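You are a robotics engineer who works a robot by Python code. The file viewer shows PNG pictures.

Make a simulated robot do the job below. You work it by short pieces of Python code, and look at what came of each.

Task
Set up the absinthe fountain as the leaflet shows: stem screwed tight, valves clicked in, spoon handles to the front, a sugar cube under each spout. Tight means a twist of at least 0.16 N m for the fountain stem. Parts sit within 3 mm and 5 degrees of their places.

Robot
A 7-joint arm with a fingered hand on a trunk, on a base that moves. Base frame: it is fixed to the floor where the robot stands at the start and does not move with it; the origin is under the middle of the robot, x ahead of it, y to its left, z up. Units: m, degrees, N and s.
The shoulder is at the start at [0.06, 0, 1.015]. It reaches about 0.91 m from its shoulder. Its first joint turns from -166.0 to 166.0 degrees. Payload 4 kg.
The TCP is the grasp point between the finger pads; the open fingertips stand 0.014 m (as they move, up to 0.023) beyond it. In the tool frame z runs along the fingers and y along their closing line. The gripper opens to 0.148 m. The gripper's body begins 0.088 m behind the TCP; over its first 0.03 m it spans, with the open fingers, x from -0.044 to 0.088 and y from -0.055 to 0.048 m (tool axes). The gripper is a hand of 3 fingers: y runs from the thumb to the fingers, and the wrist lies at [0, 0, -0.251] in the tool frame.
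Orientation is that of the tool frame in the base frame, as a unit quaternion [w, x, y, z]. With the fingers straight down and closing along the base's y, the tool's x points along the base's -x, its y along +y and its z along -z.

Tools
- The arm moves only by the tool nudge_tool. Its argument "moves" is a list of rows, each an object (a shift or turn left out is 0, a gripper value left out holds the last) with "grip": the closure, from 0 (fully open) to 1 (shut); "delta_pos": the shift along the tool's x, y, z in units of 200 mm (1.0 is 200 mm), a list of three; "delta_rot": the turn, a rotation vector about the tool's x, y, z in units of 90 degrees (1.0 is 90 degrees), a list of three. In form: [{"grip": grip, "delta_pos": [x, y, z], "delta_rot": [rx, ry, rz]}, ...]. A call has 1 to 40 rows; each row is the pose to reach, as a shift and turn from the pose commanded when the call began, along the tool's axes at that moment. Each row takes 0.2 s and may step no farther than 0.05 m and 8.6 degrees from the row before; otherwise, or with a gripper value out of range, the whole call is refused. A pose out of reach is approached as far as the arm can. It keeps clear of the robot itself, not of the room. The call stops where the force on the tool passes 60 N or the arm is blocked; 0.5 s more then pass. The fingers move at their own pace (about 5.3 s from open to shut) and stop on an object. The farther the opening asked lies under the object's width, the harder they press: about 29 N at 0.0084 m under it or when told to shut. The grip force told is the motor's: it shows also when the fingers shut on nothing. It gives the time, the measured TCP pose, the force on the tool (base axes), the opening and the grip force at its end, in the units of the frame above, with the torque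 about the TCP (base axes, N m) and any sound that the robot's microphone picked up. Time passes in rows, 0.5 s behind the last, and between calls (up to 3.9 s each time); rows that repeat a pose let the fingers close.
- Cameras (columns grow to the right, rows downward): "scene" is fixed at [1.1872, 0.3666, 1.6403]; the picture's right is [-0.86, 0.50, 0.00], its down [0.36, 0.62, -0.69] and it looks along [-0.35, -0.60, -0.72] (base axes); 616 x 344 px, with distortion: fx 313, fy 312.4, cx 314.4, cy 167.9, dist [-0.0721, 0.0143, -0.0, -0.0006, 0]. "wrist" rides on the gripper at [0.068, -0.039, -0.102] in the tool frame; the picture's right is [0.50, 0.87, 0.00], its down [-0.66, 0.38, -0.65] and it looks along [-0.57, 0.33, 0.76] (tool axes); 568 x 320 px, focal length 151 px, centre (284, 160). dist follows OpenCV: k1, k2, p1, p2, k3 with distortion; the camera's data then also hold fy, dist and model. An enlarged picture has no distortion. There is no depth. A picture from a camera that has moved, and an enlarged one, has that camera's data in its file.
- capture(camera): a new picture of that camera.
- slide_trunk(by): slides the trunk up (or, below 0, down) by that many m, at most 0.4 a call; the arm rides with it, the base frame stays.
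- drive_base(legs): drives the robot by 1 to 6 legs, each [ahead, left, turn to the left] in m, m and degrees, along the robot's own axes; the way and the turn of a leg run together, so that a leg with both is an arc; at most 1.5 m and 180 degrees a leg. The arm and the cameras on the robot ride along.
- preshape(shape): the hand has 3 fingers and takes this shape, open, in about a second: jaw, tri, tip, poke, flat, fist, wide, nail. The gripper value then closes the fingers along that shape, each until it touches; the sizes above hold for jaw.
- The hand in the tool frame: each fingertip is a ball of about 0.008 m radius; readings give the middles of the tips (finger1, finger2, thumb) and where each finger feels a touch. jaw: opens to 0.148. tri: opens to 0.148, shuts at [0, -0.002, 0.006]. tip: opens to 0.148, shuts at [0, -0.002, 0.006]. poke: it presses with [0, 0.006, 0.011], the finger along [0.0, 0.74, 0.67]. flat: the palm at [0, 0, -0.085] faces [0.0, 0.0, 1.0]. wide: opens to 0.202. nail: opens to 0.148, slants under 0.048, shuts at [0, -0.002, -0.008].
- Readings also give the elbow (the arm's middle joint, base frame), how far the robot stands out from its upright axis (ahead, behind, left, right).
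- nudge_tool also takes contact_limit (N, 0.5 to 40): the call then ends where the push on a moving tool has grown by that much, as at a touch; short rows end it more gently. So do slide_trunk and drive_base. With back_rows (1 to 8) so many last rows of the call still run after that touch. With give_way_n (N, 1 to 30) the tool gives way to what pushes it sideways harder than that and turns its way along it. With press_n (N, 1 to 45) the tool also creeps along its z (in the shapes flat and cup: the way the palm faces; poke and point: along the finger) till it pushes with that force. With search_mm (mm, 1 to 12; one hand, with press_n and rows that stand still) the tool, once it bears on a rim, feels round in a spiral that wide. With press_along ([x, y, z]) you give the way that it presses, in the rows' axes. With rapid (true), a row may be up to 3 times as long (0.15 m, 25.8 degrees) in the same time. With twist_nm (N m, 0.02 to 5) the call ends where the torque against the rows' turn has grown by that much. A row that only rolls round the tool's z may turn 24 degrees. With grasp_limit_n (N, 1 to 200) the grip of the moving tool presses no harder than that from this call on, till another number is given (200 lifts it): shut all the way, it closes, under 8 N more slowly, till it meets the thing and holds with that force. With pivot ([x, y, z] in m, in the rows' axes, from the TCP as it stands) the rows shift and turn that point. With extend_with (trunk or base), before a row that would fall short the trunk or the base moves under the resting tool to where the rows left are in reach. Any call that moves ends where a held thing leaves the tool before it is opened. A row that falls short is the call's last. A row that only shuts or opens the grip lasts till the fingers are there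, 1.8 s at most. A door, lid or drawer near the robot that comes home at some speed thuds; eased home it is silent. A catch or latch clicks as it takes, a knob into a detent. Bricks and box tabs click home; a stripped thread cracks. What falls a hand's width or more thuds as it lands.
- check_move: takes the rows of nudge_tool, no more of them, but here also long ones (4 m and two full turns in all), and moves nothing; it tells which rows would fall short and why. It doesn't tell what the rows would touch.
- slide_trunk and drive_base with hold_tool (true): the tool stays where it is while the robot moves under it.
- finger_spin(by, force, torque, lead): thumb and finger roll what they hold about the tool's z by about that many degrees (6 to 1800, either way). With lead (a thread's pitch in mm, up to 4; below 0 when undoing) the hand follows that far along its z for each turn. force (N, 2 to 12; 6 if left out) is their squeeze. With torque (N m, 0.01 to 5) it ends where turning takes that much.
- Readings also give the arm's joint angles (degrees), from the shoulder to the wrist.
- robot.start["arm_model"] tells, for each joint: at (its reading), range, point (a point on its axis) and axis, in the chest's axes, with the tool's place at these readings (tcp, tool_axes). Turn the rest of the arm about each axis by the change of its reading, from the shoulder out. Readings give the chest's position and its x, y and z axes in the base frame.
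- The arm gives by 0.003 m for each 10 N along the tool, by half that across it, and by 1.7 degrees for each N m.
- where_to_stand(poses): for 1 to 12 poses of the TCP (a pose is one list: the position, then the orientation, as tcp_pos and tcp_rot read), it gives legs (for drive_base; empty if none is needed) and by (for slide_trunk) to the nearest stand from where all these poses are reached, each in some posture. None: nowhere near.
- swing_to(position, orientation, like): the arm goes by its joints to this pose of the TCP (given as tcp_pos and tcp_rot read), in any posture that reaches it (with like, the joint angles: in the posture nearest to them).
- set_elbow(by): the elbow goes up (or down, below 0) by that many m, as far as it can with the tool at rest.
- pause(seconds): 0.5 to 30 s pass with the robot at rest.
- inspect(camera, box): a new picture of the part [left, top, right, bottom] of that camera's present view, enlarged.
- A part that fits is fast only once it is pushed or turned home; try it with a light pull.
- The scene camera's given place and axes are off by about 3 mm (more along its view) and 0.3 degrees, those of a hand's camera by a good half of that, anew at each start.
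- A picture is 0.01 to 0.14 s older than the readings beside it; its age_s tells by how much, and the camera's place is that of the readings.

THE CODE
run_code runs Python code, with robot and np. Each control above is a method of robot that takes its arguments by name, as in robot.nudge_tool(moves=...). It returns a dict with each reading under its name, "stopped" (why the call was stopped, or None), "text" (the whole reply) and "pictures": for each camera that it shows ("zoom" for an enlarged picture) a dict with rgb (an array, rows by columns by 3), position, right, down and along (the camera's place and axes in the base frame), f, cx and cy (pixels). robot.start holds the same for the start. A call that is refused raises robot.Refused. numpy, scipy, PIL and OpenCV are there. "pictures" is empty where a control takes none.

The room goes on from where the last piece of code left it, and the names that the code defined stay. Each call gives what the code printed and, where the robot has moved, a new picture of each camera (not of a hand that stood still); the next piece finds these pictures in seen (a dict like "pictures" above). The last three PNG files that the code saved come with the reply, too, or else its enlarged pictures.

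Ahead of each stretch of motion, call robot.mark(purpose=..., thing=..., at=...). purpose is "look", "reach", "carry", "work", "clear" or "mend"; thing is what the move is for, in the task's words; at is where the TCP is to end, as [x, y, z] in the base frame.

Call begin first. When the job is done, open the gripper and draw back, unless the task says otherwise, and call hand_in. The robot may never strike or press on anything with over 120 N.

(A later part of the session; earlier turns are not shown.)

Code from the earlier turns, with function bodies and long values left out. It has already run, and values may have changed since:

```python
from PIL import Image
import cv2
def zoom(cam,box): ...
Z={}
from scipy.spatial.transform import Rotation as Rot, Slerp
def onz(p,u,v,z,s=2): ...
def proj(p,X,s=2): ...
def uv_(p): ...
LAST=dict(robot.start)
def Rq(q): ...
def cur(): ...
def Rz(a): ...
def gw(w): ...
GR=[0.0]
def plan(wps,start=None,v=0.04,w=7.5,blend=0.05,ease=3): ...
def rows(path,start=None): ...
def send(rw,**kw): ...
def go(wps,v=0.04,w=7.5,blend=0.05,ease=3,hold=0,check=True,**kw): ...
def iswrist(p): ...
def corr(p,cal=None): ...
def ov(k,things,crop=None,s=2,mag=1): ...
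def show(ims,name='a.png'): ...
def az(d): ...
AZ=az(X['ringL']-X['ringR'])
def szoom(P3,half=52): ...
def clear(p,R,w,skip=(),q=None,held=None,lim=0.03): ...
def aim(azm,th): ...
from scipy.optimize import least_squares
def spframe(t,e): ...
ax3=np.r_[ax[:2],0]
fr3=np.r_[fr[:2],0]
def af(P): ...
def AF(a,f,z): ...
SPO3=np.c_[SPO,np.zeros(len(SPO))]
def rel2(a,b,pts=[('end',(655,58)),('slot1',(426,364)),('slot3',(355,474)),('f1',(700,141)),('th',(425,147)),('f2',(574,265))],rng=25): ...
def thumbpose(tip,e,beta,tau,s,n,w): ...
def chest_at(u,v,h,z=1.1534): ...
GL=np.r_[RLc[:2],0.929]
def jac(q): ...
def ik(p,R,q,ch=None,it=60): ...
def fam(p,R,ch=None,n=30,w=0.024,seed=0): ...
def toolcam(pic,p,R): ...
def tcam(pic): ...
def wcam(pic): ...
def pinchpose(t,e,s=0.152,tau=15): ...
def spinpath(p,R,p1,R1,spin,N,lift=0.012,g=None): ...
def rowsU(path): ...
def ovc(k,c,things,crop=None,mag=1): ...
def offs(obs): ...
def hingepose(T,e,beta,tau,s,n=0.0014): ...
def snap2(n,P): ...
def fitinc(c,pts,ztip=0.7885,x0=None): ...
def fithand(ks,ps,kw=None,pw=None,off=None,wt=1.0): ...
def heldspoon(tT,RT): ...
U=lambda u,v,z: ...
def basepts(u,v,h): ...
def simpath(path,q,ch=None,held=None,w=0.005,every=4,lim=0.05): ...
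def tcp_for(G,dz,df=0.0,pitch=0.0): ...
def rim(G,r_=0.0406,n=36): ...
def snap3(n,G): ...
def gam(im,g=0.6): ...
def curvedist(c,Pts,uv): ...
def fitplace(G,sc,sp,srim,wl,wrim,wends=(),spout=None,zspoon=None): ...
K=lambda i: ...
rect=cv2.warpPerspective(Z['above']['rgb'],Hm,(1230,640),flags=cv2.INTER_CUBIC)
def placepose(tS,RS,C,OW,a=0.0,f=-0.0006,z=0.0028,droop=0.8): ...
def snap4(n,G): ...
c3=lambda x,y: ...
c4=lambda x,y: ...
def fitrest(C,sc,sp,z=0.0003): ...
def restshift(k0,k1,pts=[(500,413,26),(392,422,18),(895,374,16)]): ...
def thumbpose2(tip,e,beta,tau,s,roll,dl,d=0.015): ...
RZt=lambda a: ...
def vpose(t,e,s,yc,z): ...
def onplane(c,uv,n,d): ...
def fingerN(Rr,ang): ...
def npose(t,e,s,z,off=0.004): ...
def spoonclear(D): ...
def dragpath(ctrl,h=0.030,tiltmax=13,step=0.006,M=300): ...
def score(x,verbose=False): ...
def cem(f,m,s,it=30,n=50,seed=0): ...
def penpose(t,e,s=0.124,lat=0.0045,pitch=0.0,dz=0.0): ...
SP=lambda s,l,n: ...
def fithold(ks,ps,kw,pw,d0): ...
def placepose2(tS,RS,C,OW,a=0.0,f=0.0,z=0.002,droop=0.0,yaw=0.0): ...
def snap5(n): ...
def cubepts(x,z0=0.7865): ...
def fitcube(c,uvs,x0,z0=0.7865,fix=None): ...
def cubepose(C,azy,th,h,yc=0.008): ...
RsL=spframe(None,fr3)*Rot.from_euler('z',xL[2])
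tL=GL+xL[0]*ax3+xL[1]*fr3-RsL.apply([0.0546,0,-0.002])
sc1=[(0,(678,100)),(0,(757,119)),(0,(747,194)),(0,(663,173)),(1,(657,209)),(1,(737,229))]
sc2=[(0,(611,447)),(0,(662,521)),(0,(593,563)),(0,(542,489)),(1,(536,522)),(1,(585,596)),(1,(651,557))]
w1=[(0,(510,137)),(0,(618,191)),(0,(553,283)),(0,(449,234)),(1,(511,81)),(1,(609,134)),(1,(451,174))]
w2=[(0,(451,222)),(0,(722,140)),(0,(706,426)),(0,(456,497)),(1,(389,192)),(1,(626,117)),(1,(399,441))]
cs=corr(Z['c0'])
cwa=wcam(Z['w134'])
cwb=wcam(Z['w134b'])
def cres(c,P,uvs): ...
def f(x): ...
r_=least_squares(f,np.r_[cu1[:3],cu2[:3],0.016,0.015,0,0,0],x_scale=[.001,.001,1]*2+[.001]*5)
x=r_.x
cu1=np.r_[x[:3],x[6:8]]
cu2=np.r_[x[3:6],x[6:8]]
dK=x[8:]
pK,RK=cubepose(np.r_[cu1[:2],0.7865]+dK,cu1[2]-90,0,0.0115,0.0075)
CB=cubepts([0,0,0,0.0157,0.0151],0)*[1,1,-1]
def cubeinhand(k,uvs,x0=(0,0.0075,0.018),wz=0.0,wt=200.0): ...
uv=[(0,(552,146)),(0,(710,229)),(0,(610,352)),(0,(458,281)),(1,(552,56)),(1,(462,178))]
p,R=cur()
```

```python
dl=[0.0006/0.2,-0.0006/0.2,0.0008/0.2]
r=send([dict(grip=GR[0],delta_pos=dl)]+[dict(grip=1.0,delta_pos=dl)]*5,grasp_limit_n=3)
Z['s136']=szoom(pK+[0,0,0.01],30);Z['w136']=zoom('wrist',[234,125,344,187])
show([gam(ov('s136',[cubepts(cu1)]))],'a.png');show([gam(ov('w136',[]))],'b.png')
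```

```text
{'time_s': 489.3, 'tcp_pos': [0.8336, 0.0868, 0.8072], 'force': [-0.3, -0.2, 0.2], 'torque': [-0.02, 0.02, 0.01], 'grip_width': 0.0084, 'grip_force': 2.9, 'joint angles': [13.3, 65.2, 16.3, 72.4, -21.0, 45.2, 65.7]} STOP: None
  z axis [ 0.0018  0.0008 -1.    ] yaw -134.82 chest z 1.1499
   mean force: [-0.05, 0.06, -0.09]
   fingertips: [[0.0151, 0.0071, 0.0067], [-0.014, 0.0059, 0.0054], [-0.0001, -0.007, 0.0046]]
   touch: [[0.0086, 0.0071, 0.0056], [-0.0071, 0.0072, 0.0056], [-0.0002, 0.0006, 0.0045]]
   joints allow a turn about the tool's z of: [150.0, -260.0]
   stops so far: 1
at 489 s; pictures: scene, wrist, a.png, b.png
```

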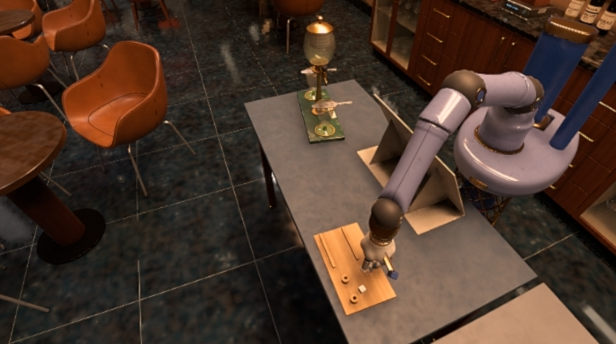

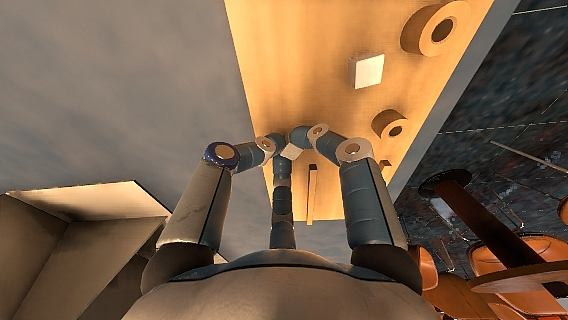

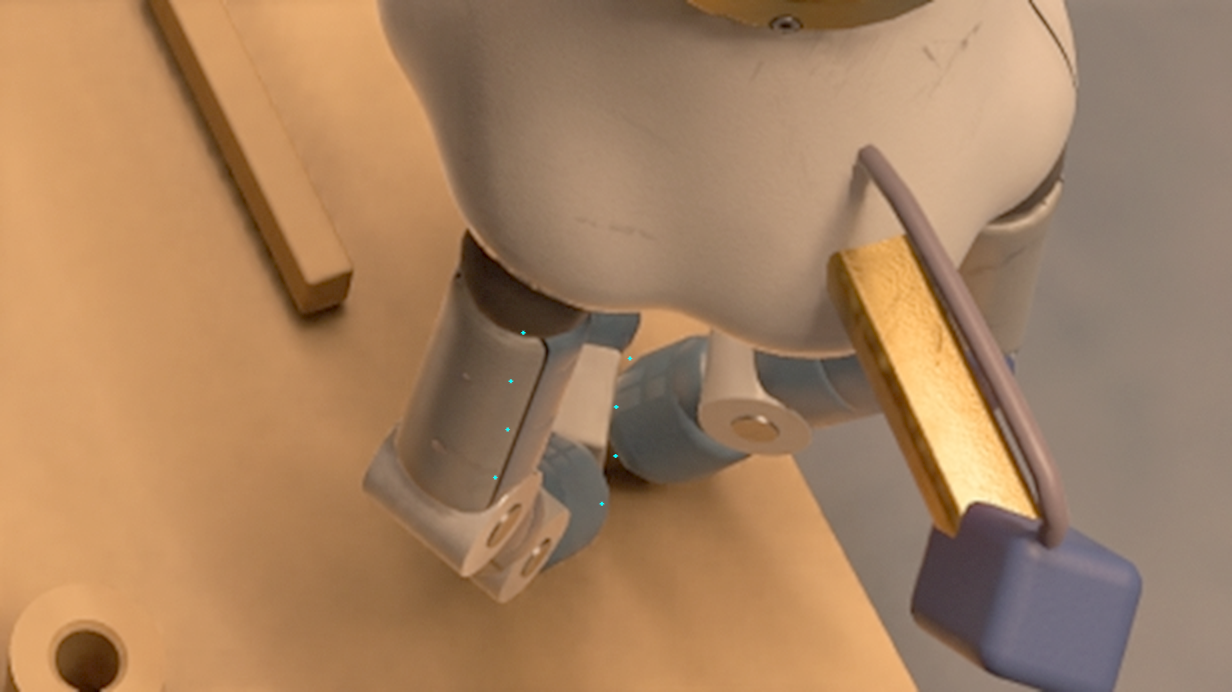

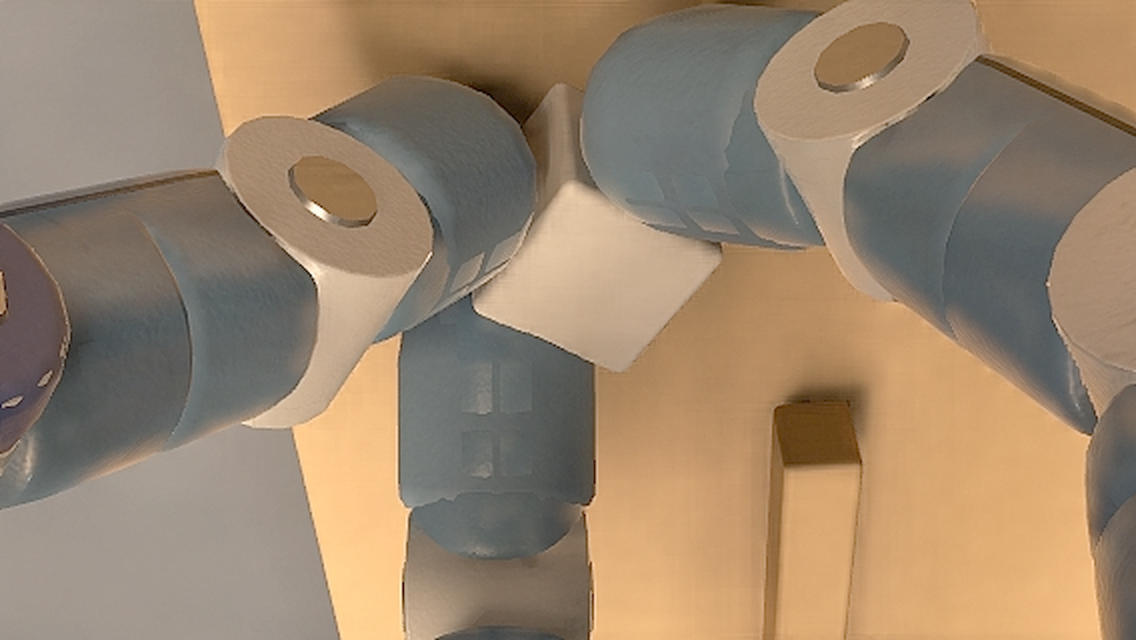

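```python
cubeinhand('w136',[(0,(567,178)),(0,(726,253)),(0,(622,376)),(0,(470,309)),(1,(557,80))],(0,0.0075,0.0175),1000,10)
pp,RR=cubepose(GL+[0,0,0.005],AZ+180,14,0.012)
robot.mark(purpose='carry',thing='sugar cube',at=[float(x) for x in pp])
p,R=cur();r=go([(p+[0,0,0.03],R,None)],v=0.008)
Z['w137']=zoom('wrist',[234,125,344,187]);show([gam(ov('w137',[]))],'b.png')
```

```text
bottom centre mm [ 0.   7.6 16.1] rot [ 1.9 -0.9  0.8] rms 0.6
{'time_s': 490.8, 'tcp_pos': [0.8342, 0.0847, 0.8362], 'force': [0.6, -0.4, 0.0], 'torque': [0.04, -0.01, -0.01], 'grip_width': 0.0084, 'grip_force': 3.0, 'joint angles': [13.6, 61.4, 16.7, 73.9, -20.0, 47.4, 65.4]} STOP: None
  z axis [ 0.0026 -0.0011 -1.    ] yaw -134.82 chest z 1.1499
   fingertips: [[0.0151, 0.0071, 0.0067], [-0.014, 0.0059, 0.0054], [-0.0001, -0.007, 0.0046]]
   touch: [[0.0079, 0.0073, 0.006], [-0.0068, 0.0061, 0.0063], [0.0002, 0.0008, 0.0058]]
   joints allow a turn about the tool's z of: [150.0, -260.0]
   stops so far: 1
at 491 s; pictures: scene, wrist, b.png
```

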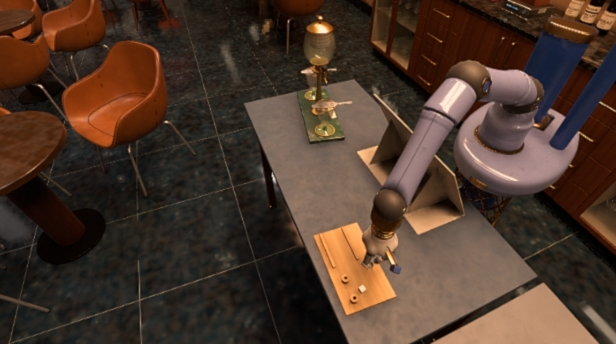

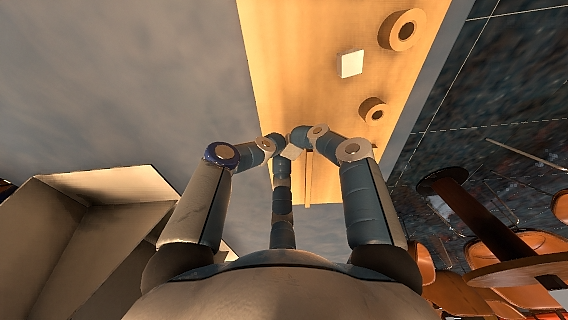

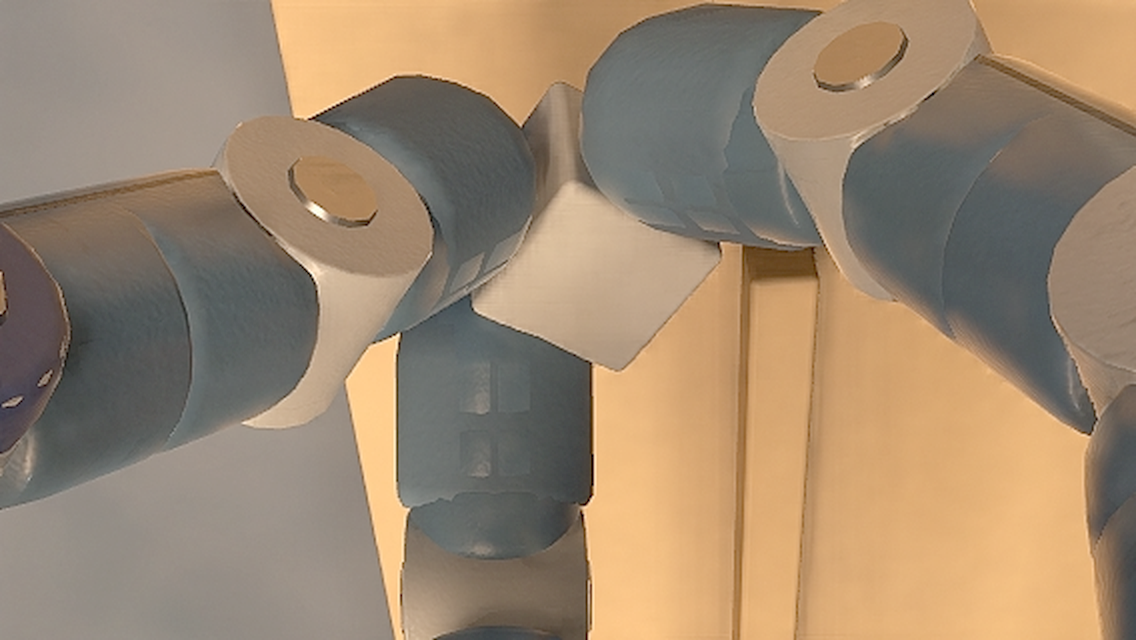

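```python
cB,RcB=cubeinhand('w137',[(0,(567,178)),(0,(726,253)),(0,(622,376)),(0,(470,309)),(1,(557,79))],(0,0.0075,0.0168),1500,10)
def cubeplace(T,azy,th,gap,out=0.0):
    """T: target on the spoon's top; the cube's outer lower edge gets `gap` over it"""
    R_=Rz(np.degrees(RcB.as_rotvec()[2]))*aim(azy,th);d=np.r_[np.cos(np.radians(azy)),np.sin(np.radians(azy)),0]
    return T-(0.00785+out)*d+[0,0,gap]-R_.apply(cB+RcB.apply([0,-0.00785,0])),R_
TLc=GL+[0,0,0.002]+0.0009*ax3
ph,Rh=cubeplace(TLc,AZ+180,12,0.018,0.04);p,R=cur();q=np.array(LAST['joint angles']);sl=Slerp([0,1],Rot.concatenate([R,Rh]))
wps=[(U(0.45,0.88,0.90),sl(0.25),None),(ph+0.12*ax3+[0,0,0.012],Rh,None),(ph,Rh,None)]
path=plan(wps,v=0.03,w=6,blend=0.08,ease=4);print(len(path));simpath(path+[(*cubeplace(TLc,AZ+180,12,0.002),1)],q,w=0.018,lim=0.07,every=6)
r=go(wps,v=0.03,w=6,blend=0.08,ease=4)
Z['s138']=szoom(GL+0.02*ax3+[0,0,0.05],52);Z['w138']=zoom('wrist',[204,100,384,201])
show([gam(ov('s138',[]))],'a.png');show([gam(ov('w138',[rim(GL),tL+RsL.apply(SPO3)]))],'b.png')
```

```text
bottom centre mm [ 0.3  7.4 16. ] rot [ 2.  -0.7  0.8] rms 0.53
24
0 [ 14.  61.  16.  74. -20.  47.  66.] 0.1
6 [ 23.  48.  10.  85. -16.  48.  75.] 0.0
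12 [ 34.  40.   3.  92. -14.  47.  79.] 0.0
18 [ 46.  41.  -4.  85. -11.  51.  79.] 0.0
24 [ 60.  53.  -3.  67. -10.  54.  64.] 0.0
{'f1-gL': (22.6, 24), 'f2-gL': (22.2, 24), 'th-gL': (8.7, 24), 'body-pipeL': (5.9, 24), 'f1-pipeL': (18.2, 24), 'f2-pipeL': (19.5, 24), 'th-pipeL': (50.2, 24), 'body-urn': (67.1, 24), 'cam-pipeL': (64.2, 24)}
{'time_s': 496.1, 'tcp_pos': [0.6467, -0.4562, 0.9619], 'force': [-0.4, -0.2, 0.1], 'torque': [0.0, 0.01, -0.04], 'grip_width': 0.0067, 'grip_force': 2.6, 'joint angles': [55.7, 48.2, -4.4, 74.0, -9.4, 52.9, 67.7]} STOP: None
  z axis [-0.0705 -0.1961 -0.978 ] yaw 161.33 chest z 1.152
   fingertips: [[0.0147, 0.0059, 0.0058], [-0.0139, 0.0043, 0.0059], [0.0005, -0.0073, 0.0059]]
   touch: [[0.0074, 0.0055, 0.006], [-0.0069, 0.0063, 0.006], [0.0, -0.0008, 0.0054]]
   joints allow a turn about the tool's z of: [140.0, -270.0]
   stops so far: 1
at 496 s; pictures: scene, wrist, a.png, b.png
```

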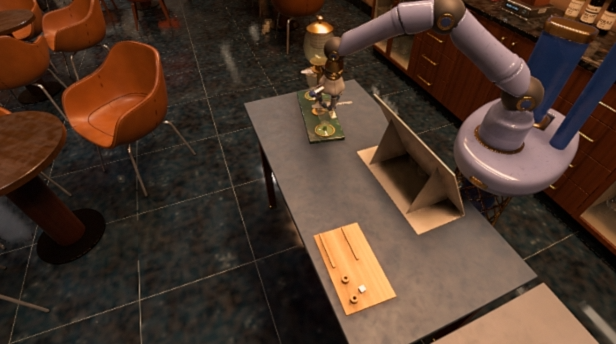

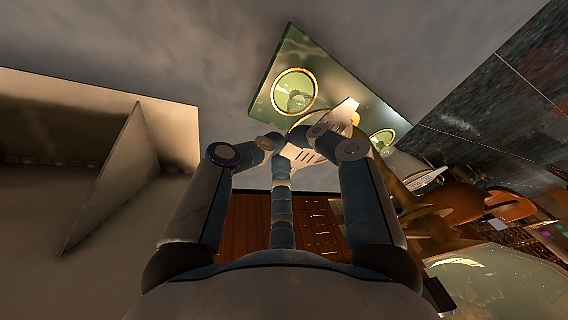

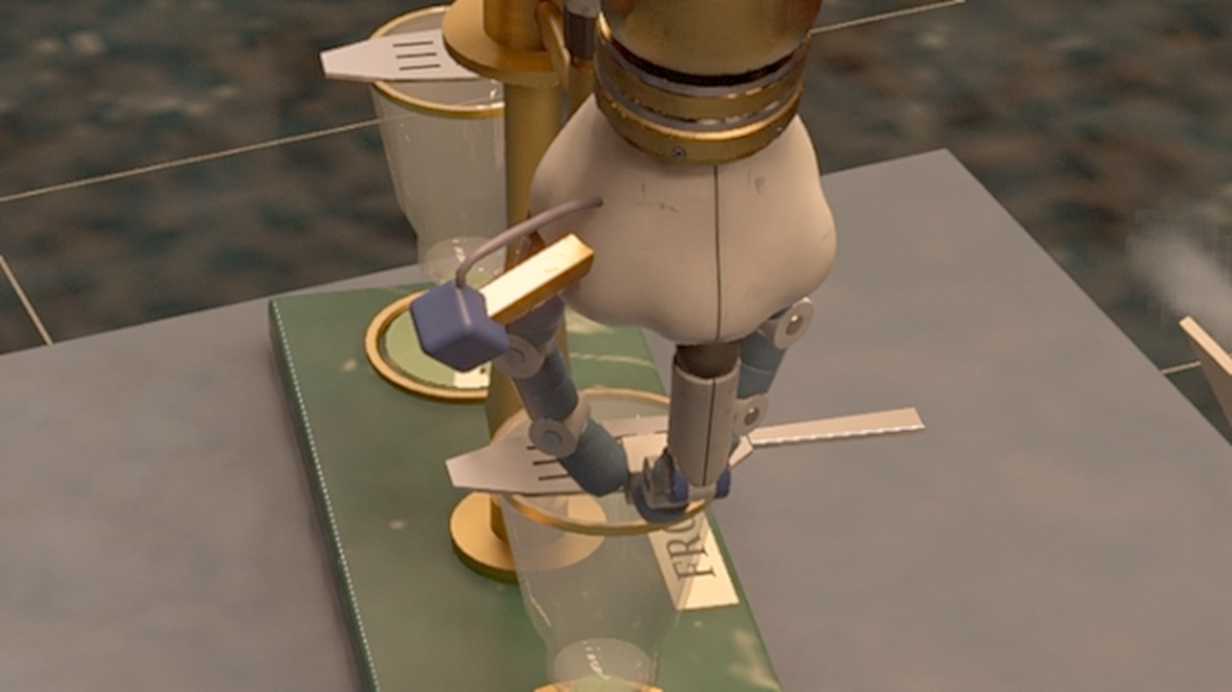

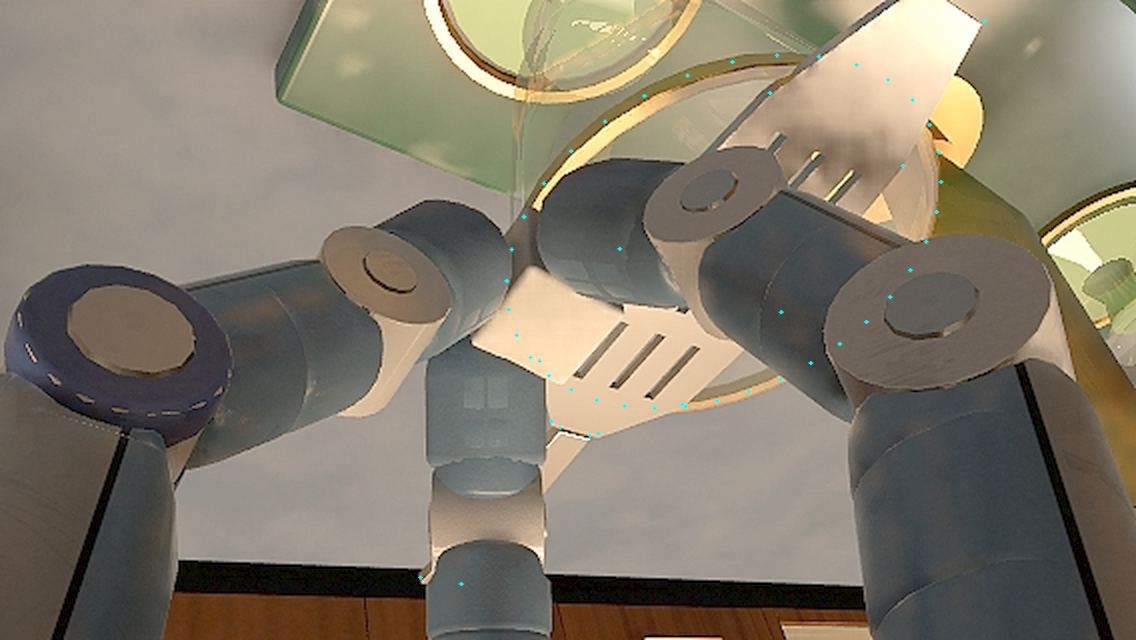

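```python
c=corr(Z['w133']);C=GL+np.array([1.5,-1.7,-0.8])/1000;Rs_=spframe(None,fr3)*Rot.from_euler('z',0.0143);t=C+0.0019*ax3-0.0003*fr3-Rs_.apply([0.0546,0,-0.002])
for uv in ((455,250),(464,273),(526,236),(535,259),(553,232),(561,253),(613,220),(622,240),(637,214),(644,235),(691,205),(698,224),(484,328),(493,349),(578,303),(587,323),(635,289),(643,309),(710,271),(717,290),(512,403),(521,422),(728,333),(735,351)):
    print((Rs_.inv().apply(onz(c,*uv,t[2])-t)[:2]*1000).round(1),end=' ')
RsL=spframe(None,fr3)*Rot.from_euler('z',0.012);tL=GL+0.0018*ax3-0.0003*fr3-RsL.apply([0.0546,0,-0.002])
Z['w138b']=zoom('wrist',[234,125,344,187]);Z['w138c']=zoom('wrist',[285,86,395,148])
show([ov('w138b',[])],'a.png');show([ov('w138c',[])],'b.png')
```

```text
[ 88.3 -10.5] [88.2 -7.8] [ 72.6 -10.5] [72.4 -7.7] [ 66.2 -10.4] [66.  -7.8] [ 50.9 -10.4] [50.2 -7.8] [ 44.2 -10.6] [44.1 -7.8] [ 28.5 -10.4] [28.1 -7.8] [88.3 -1.4] [88.1  1.1] [66.  -1.6] [65.5  1.1] [50.8 -1.5] [50.4  1.2] [28.5 -1.3] [28.1  1.4] [88.4  7.7] [88.  10.2] [28.5  7.6] [27.9 10.3]
at 496 s; pictures: a.png, b.png
```

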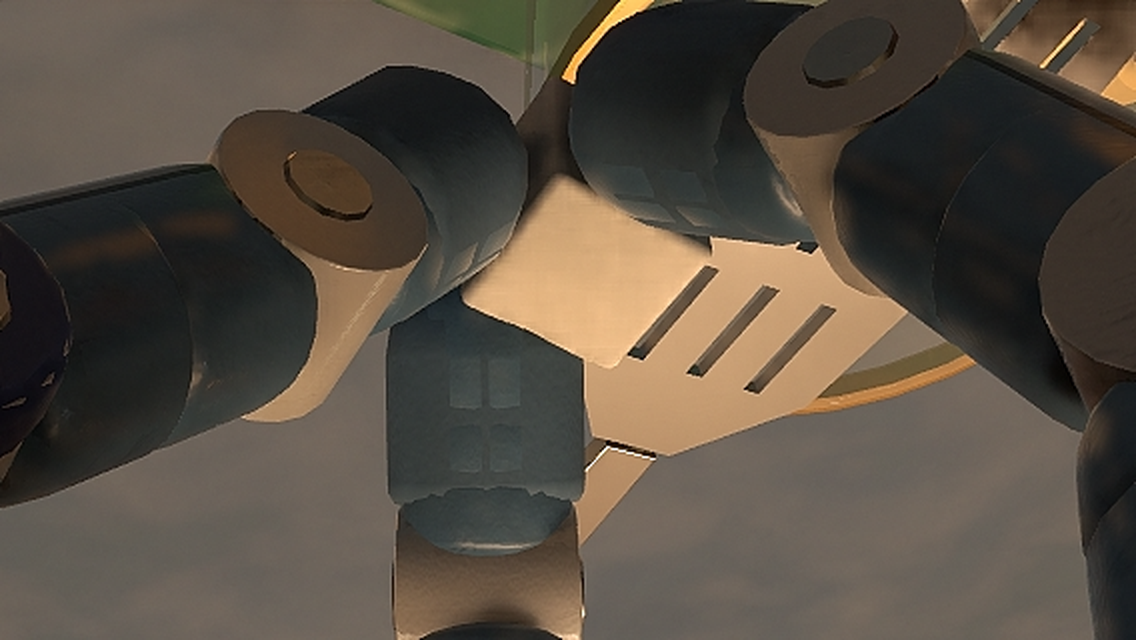

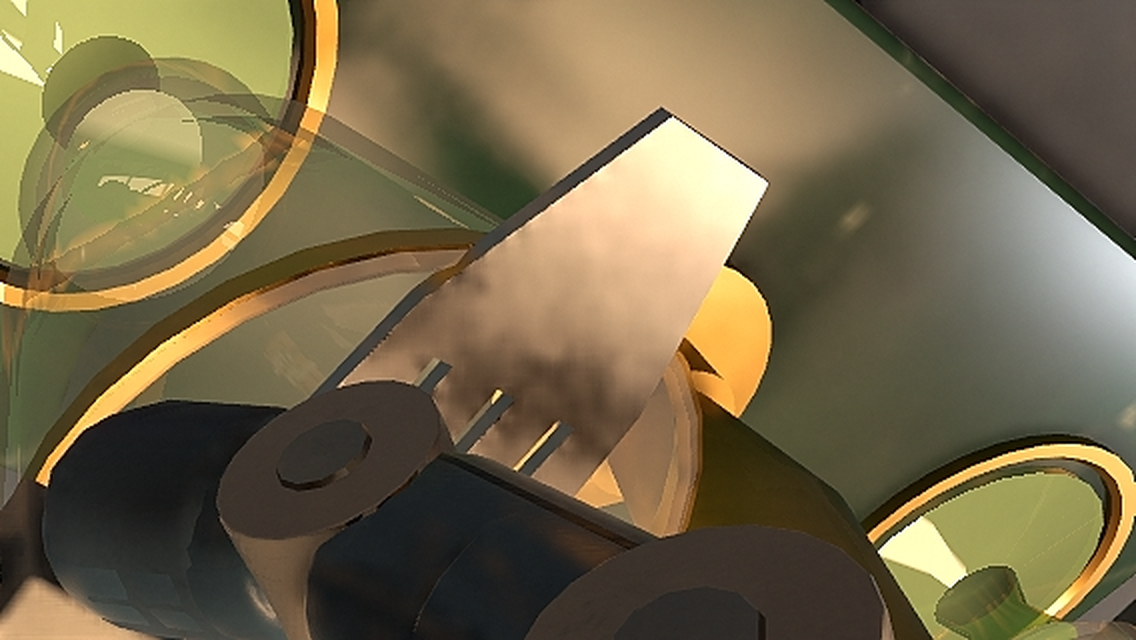

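```python
ks=[k for k in Z if iswrist(Z[k]) ];print(len(ks),ks[:60])
Lc=U(0.13,0.72,0.91);cand=[]
for k in ks:
    c=Z[k];d=Lc-c['position']
    if d@c['along']/np.linalg.norm(d)>0.75 and uv_(c['position'])[0]<0.2: cand.append(k)
print(cand)
th=[]
for k in cand[:24]:
    im=cv2.resize(Z[k]['rgb'],(378,213)).copy();cv2.putText(im,k,(5,22),0,0.8,(0,255,255),2);th.append(im)
while len(th)%4: th.append(th[0]*0)
Image.fromarray(np.vstack([np.hstack(th[i:i+4]) for i in range(0,len(th),4)])).save('a.png')
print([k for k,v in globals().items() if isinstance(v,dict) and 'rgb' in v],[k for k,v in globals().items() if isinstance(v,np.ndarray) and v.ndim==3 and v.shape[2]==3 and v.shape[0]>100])
import os;print(os.listdir('.'))
```

```text
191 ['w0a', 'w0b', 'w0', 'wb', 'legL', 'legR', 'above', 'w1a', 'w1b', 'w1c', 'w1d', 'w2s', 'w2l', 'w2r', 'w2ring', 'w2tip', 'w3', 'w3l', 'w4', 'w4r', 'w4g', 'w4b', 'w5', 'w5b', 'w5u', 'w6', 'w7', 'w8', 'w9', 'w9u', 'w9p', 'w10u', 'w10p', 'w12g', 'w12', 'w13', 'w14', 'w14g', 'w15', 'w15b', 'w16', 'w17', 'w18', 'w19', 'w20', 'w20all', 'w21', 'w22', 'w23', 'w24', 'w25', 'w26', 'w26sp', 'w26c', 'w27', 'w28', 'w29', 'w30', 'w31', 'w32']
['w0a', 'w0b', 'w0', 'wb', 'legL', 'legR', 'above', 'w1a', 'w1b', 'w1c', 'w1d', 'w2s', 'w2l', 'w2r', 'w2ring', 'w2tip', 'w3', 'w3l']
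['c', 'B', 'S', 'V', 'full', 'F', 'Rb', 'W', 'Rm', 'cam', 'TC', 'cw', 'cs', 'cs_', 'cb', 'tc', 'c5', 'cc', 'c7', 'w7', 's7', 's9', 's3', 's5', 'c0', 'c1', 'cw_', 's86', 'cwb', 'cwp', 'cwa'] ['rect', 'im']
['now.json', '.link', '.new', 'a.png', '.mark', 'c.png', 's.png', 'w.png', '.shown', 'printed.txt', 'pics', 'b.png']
at 496 s; pictures: a.png
```

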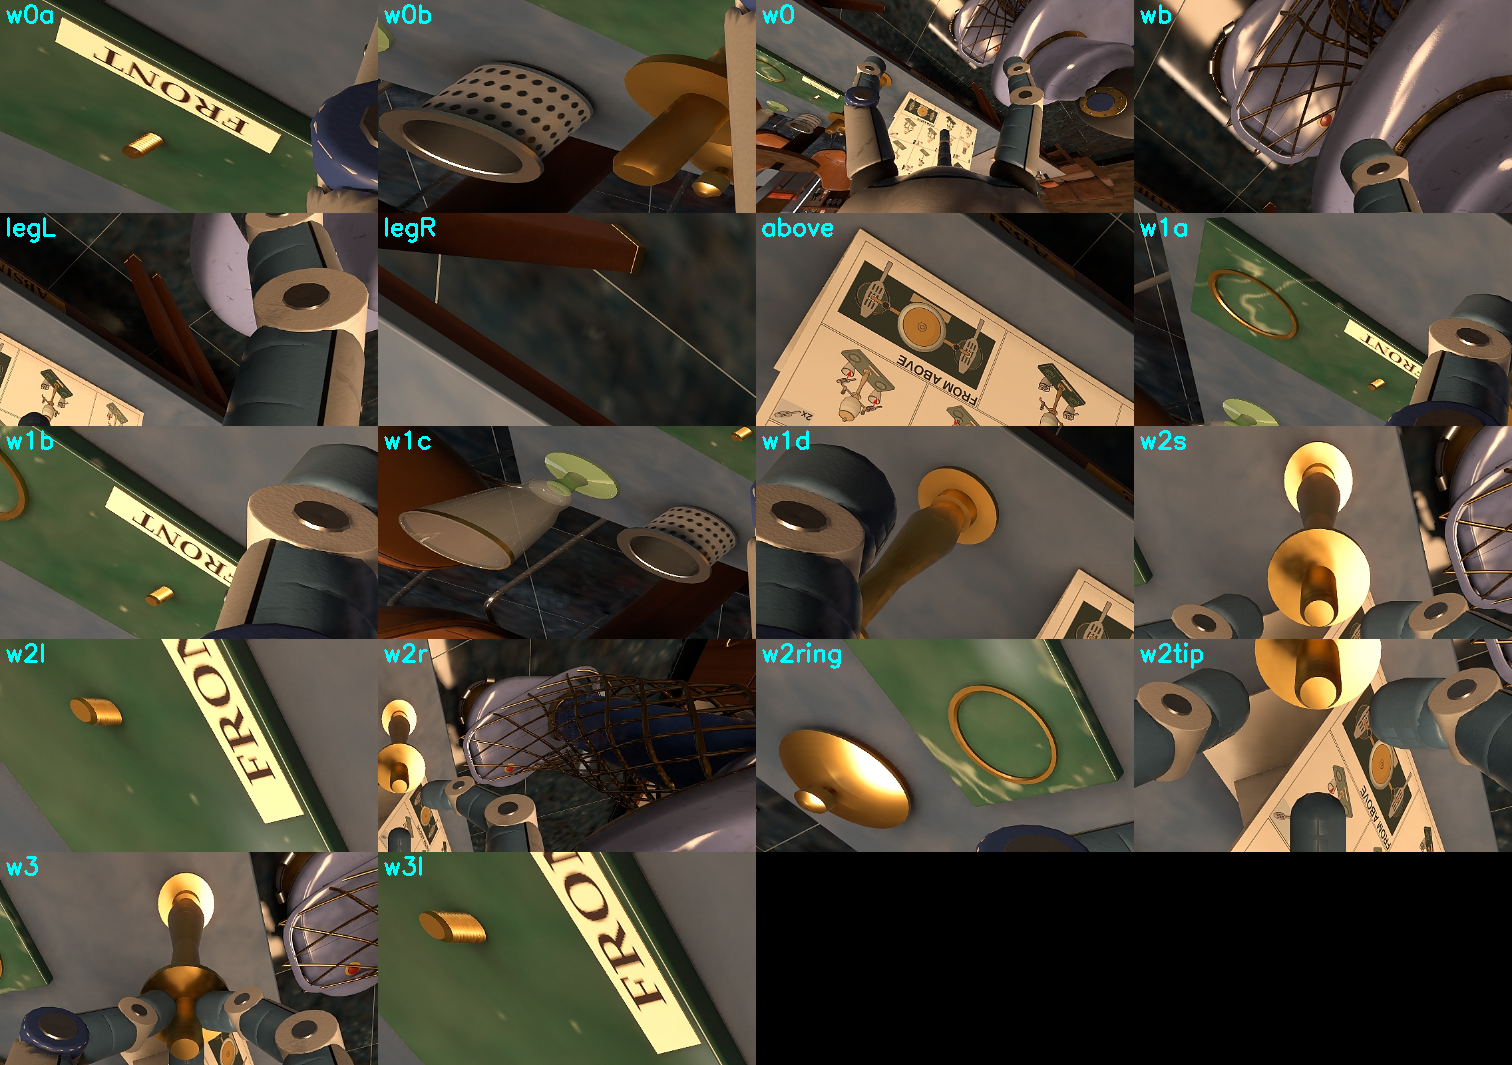

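```python
show([ov('above',[],(220,100,780,500),mag=2.6)],'a.png');print(rect.shape);Image.fromarray(rect).save('b.png')
```

```text
(640, 1230, 3)
at 496 s; pictures: a.png, b.png
```

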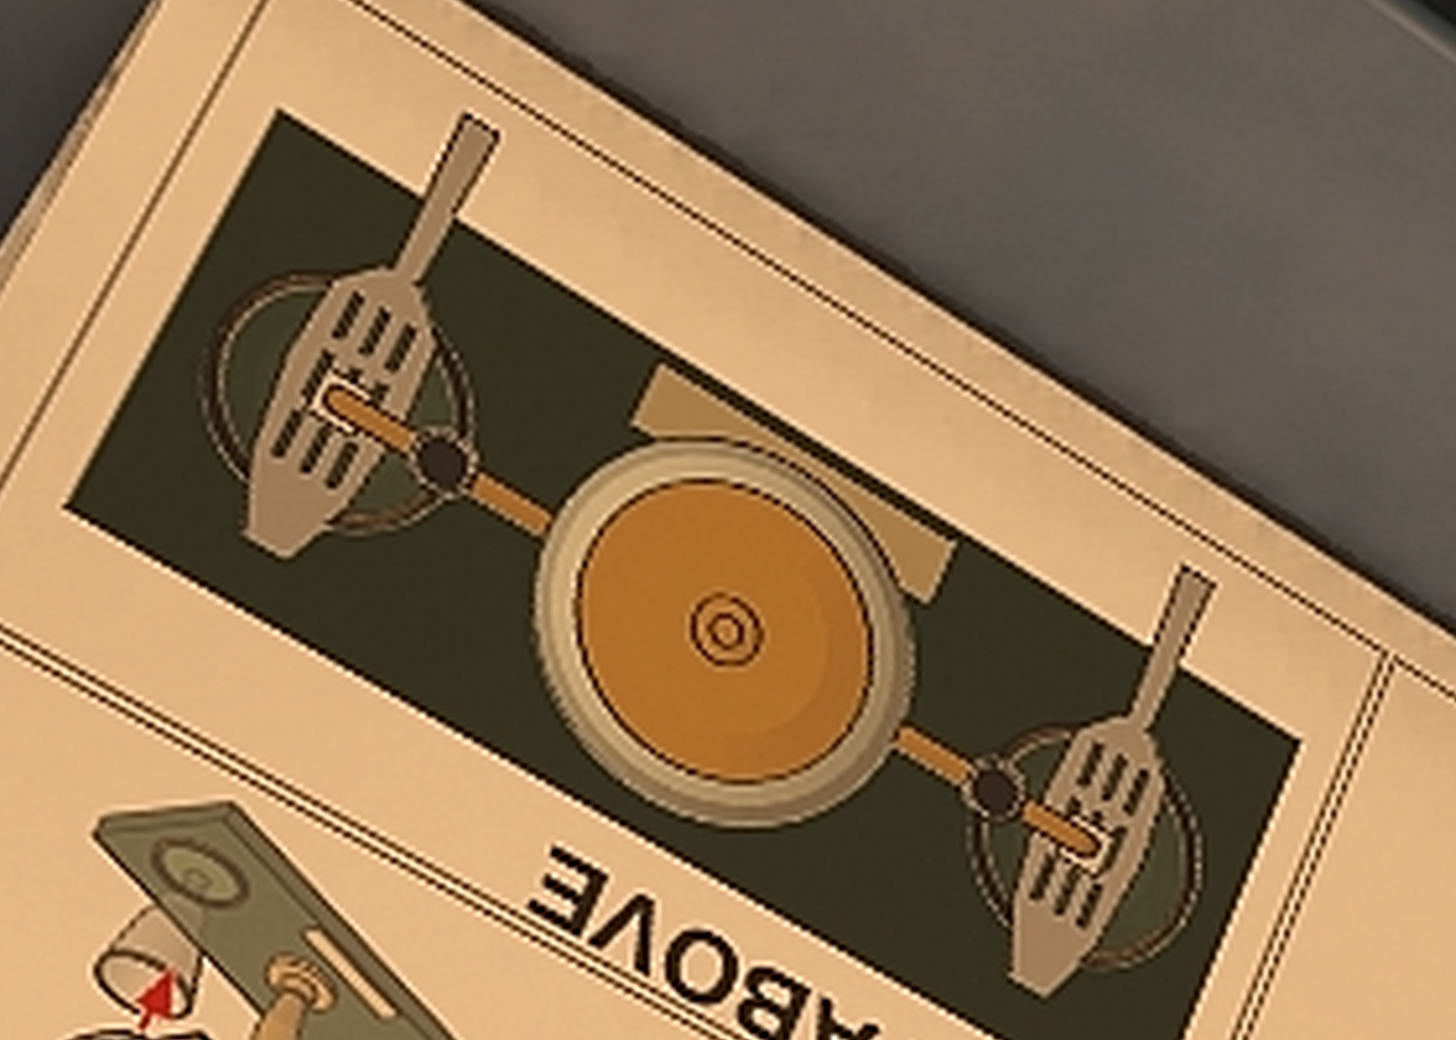

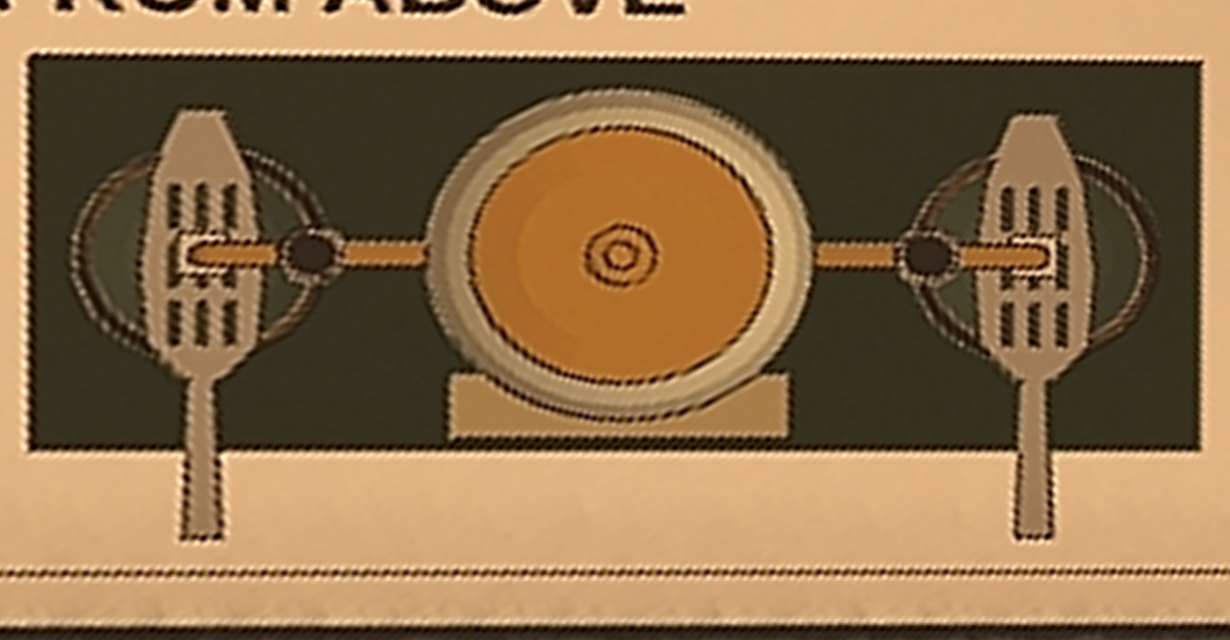

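```python
cB,RcB=cubeinhand('w138b',[(0,(560,172)),(0,(713,254)),(0,(612,371)),(0,(461,300))],(0,0.007,0.0168),1500,10)
SL=lambda s,l,n=0:tL+RsL.apply([s/1000,l/1000,n/1000])
ca,cb_=wcam(Z['w138b']),wcam(Z['w138c'])
obs=[(cb_,SL(0,-7),(672,115)),(cb_,SL(0,7),(769,184)),(cb_,SL(28.3,-9),(443,363)),(cb_,SL(28.3,0),(506,394)),(cb_,SL(28.3,9),(564,424)),(ca,SL(88.2,-9),(635,357)),(ca,SL(88.2,0),(694,375)),(ca,SL(88.2,9),(750,392)),(ca,SL(72.5,-9),(712,268)),(ca,SL(72.5,0),(772,288)),(ca,SL(72.5,9),(830,307)),(ca,SL(102.8,6.1),(667,456))]
dL=offs(obs);print([(proj(c_,P+dL)-uv).round(1) for c_,P,uv in obs])
pp,RR=cubeplace(TLc+dL,AZ+180,12,0.004);p,R=cur();print(pp,(pp-p)@ax3,(pp-p)@fr3,pp[2]-p[2],clear(pp-dL,RR,0.018))
```

```text
bottom centre mm [-0.8  7.9 17.3] rot [-0.1  0.   1.7] rms 0.68
offset mm [ 0.32 -0.49  1.18] rms 1.16
[array([1.8, 2.7]), array([-0. , -0.5]), array([ 0.5, -0. ]), array([0.1, 1.1]), array([1.4, 1.5]), array([-0.2, -0.7]), array([-0.1, -1.2]), array([ 0.4, -1.5]), array([-1.7, -0.9]), array([-1.5, -0.4]), array([-2.1,  0.1]), array([-0.2,  1. ])]
[ 0.636  -0.4956  0.9531] -0.04065180041078165 -0.0032449975028878693 -0.008790574111063543 {'f1-pipeL': 19.7, 'f1-gL': 23.9, 'f2-pipeL': 18.8, 'f2-gL': 25.2, 'th-gL': 11.3, 'body-pipeL': 7.3}
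at 496 s; pictures: none, as the robot has not moved
```

```python
cB=cB+np.array([0.00047,-0.00032,-0.0007]);RcB=Rot.from_rotvec(np.radians([0.8,-0.3,1.4]))
pp,RR=cubeplace(TLc+dL,AZ+180,12,0.004);pm,_=cubeplace(TLc+dL,AZ+180,12,0.0075,0.02)
r=go([(pm,RR,None),(pp,RR,None)],v=0.004,blend=0.01,contact_limit=2)
def snapc(n,G):
    Z['s%d'%n]=szoom(G+[0,0,0.02],36);Z['w%db'%n]=zoom('wrist',[234,125,344,187]);Z['w%d'%n]=zoom('wrist',[200,66,420,190])
    show([gam(ov('s%d'%n,[]))],'a.png');show([gam(ov('w%d'%n,[]))],'b.png');show([gam(ov('w%db'%n,[]))],'c.png')
snapc(139,GL);print(cur()[0]-pp)
```

```text
{'time_s': 499.1, 'tcp_pos': [0.6354, -0.4953, 0.9539], 'force': [0.8, -0.3, 0.3], 'torque': [-0.01, 0.01, 0.03], 'grip_width': 0.0075, 'grip_force': 3.2, 'joint angles': [60.7, 53.1, -1.9, 66.0, -11.0, 55.4, 64.9]} STOP: None
  z axis [-0.0708 -0.198  -0.9776] yaw 161.34 chest z 1.1521
   fingertips: [[0.0147, 0.0059, 0.0058], [-0.0139, 0.0043, 0.0059], [-0.0006, -0.007, 0.0054]]
   touch: [[0.0073, 0.0067, 0.0058], [-0.0073, 0.0054, 0.0057], [-0.0002, -0.0012, 0.0053]]
   joints allow a turn about the tool's z of: [140.0, -260.0]
   stops so far: 1
[-0.0001  0.0006  0.0015]
at 499 s; pictures: scene, wrist, a.png, b.png, c.png
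```

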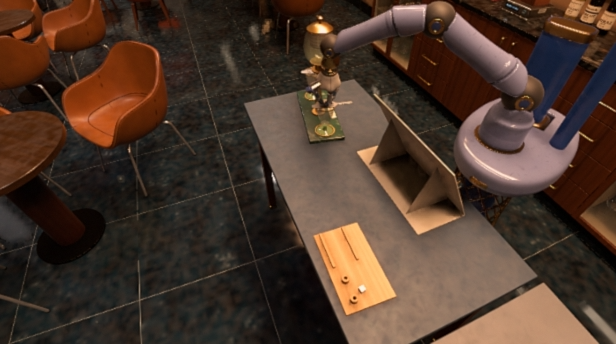

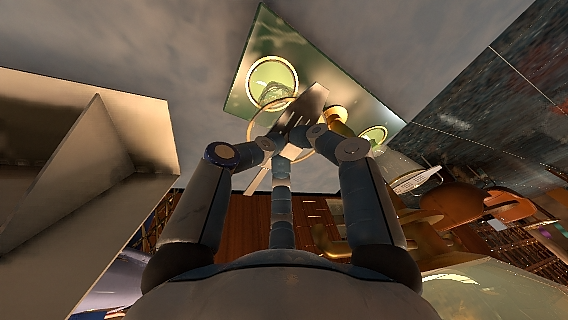

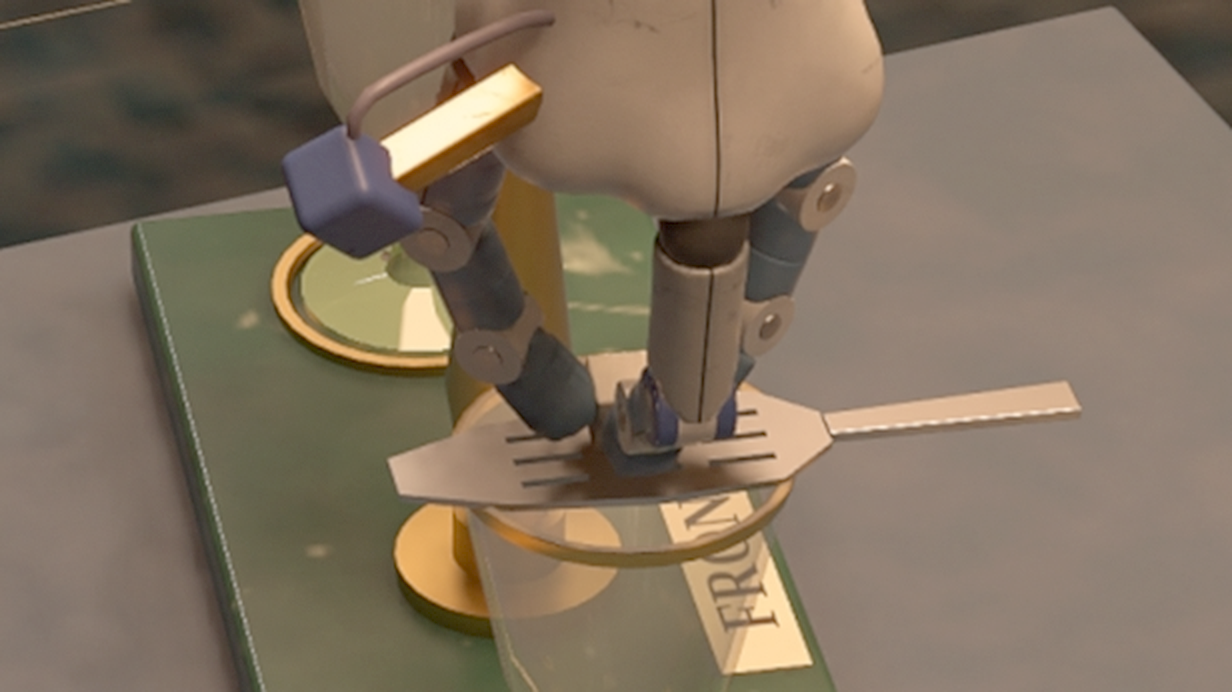

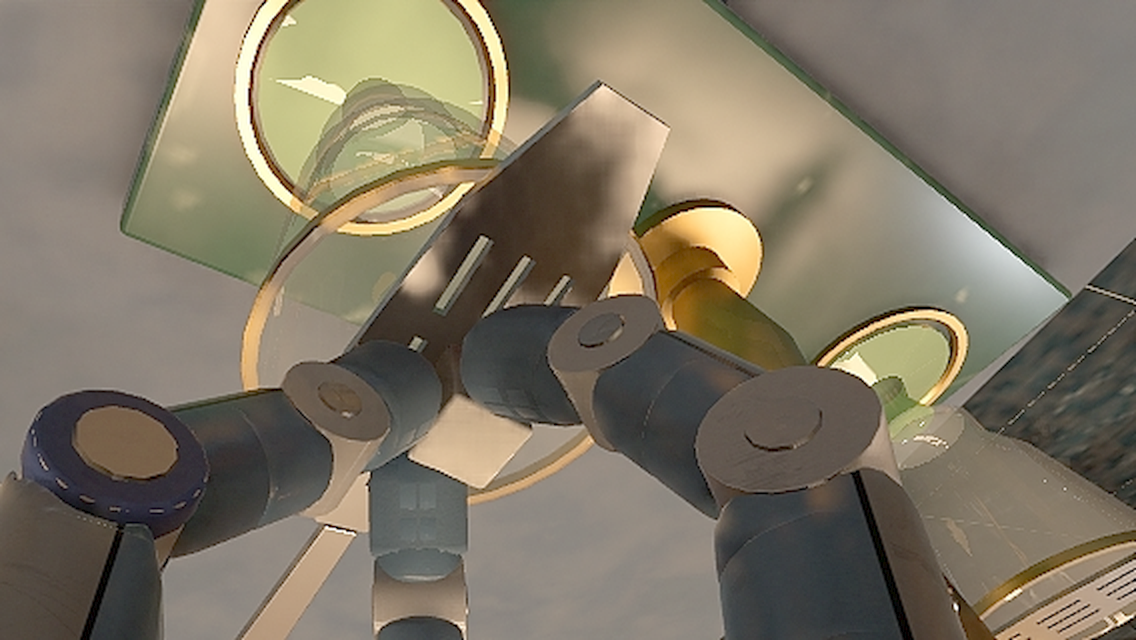

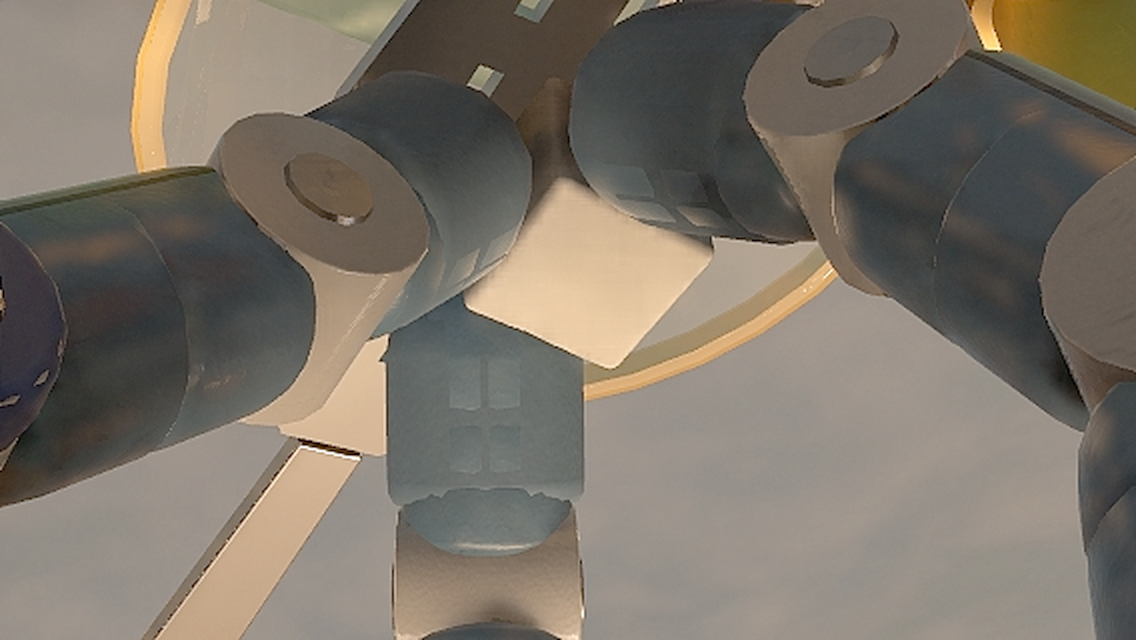

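```python
def fitover(T,azy,obs,kb,uvs,ks=None,sp=None):
    d=offs(obs);p,R=cur();cb_=wcam(Z[kb]);cs_=corr(Z[ks]) if ks else None
    def f(x):
        P=p+R.apply(x[:3]+Rot.from_rotvec(x[3:]).apply(CB));o=[cres(cb_,P,uvs),30*x[3:5],[1200*(x[2]-cB[2])]]
        if ks: o+=[proj(cs_,P[i]-d)-uv for i,uv in sp.items()]
        return np.concatenate(o)
    r_=least_squares(f,np.r_[cB,RcB.as_rotvec()],x_scale=[.001]*3+[.01]*3);x=r_.x;Rc=Rot.from_rotvec(x[3:])
    dv=np.r_[np.cos(np.radians(azy)),np.sin(np.radians(azy)),0];E=p+R.apply(x[:3]+Rc.apply([0,-0.00785,0]))-d;err=E+0.00785*dv-T
    print('in hand',(x[:3]*1000).round(1),np.degrees(x[3:]).round(1),'rms',np.sqrt((r_.fun**2).mean()).round(2),'| off a,f,gap mm',np.round(np.array([err@ax3,err@fr3,err[2]])*1000,1),'yaw',round((az((R*Rc).apply([0,1,0]))-azy+180)%360-180,1))
    return err,d
ca,cb_=wcam(Z['w139']),wcam(Z['w139b'])
obs=[(ca,SL(0,-7),(603,84)),(ca,SL(0,7),(671,127)),(ca,SL(28.3,-9),(488,238)),(ca,SL(28.3,0),(529,258)),(ca,SL(28.3,9),(567,277)),(ca,SL(44.2,-9),(439,312)),(cb_,SL(50.5,-9),(493,68)),(cb_,SL(103.2,-3.9,0.8),(302,446)),(cb_,SL(103.2,3.9,0.8),(361,461)),(cb_,SL(102.8,6.1),(374,456))]
err,dL=fitover(TLc,AZ+180,obs,'w139b',[(0,(562,175)),(0,(714,255)),(0,(614,371)),(0,(462,303)),(1,(554,76))],'s139',{0:(586,356),3:(596,405)})
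p,R=cur()
def thumbgap(p,R,edge):
    P=np.array([p+R.apply([0,-y,0.006]) for y in np.linspace(0.007,0.024,18)]);o=np.abs(af(P)[:,0])-edge;return (np.hypot(np.maximum(o,0),P[:,2]-0.931)-0.008).min()*1000
print('thumb over blade edge mm',thumbgap(p-dL,R,0.135+0.0219))
```

```text
offset mm [-0.56  1.46  1.64] rms 1.78
in hand [-0.6  7.2 16.7] [ 1.4 -0.1  1.8] rms 1.43 | off a,f,gap mm [-0.6 -0.9  5. ] yaw -0.8
thumb over blade edge mm 4.431013142267405
at 499 s; pictures: none, as the robot has not moved
```

```python
dl=0.0006*ax3+0.0008*fr3+[0,0,-0.003]
r=send(rows([(p+dl*f,R,1.0) for f in (0.2,0.5,0.8,1)]));snapc(140,GL)
```

```text
{'time_s': 499.9, 'tcp_pos': [0.6363, -0.4957, 0.9519], 'force': [0.1, -0.4, 0.3], 'torque': [0.02, 0.01, -0.01], 'grip_width': 0.0082, 'grip_force': 2.8, 'joint angles': [60.7, 53.2, -2.0, 66.4, -11.0, 54.9, 64.9]} STOP: None
  z axis [-0.0708 -0.198  -0.9776] yaw 161.34 chest z 1.1521
   fingertips: [[0.0147, 0.0059, 0.0058], [-0.0139, 0.0043, 0.0059], [-0.0006, -0.007, 0.0054]]
   touch: [[0.0093, 0.0061, 0.0062], [-0.0071, 0.0049, 0.0058], [0.0005, -0.0015, 0.006]]
   joints allow a turn about the tool's z of: [140.0, -260.0]
   stops so far: 1
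at 500 s; pictures: scene, wrist, a.png, b.png, c.png
```

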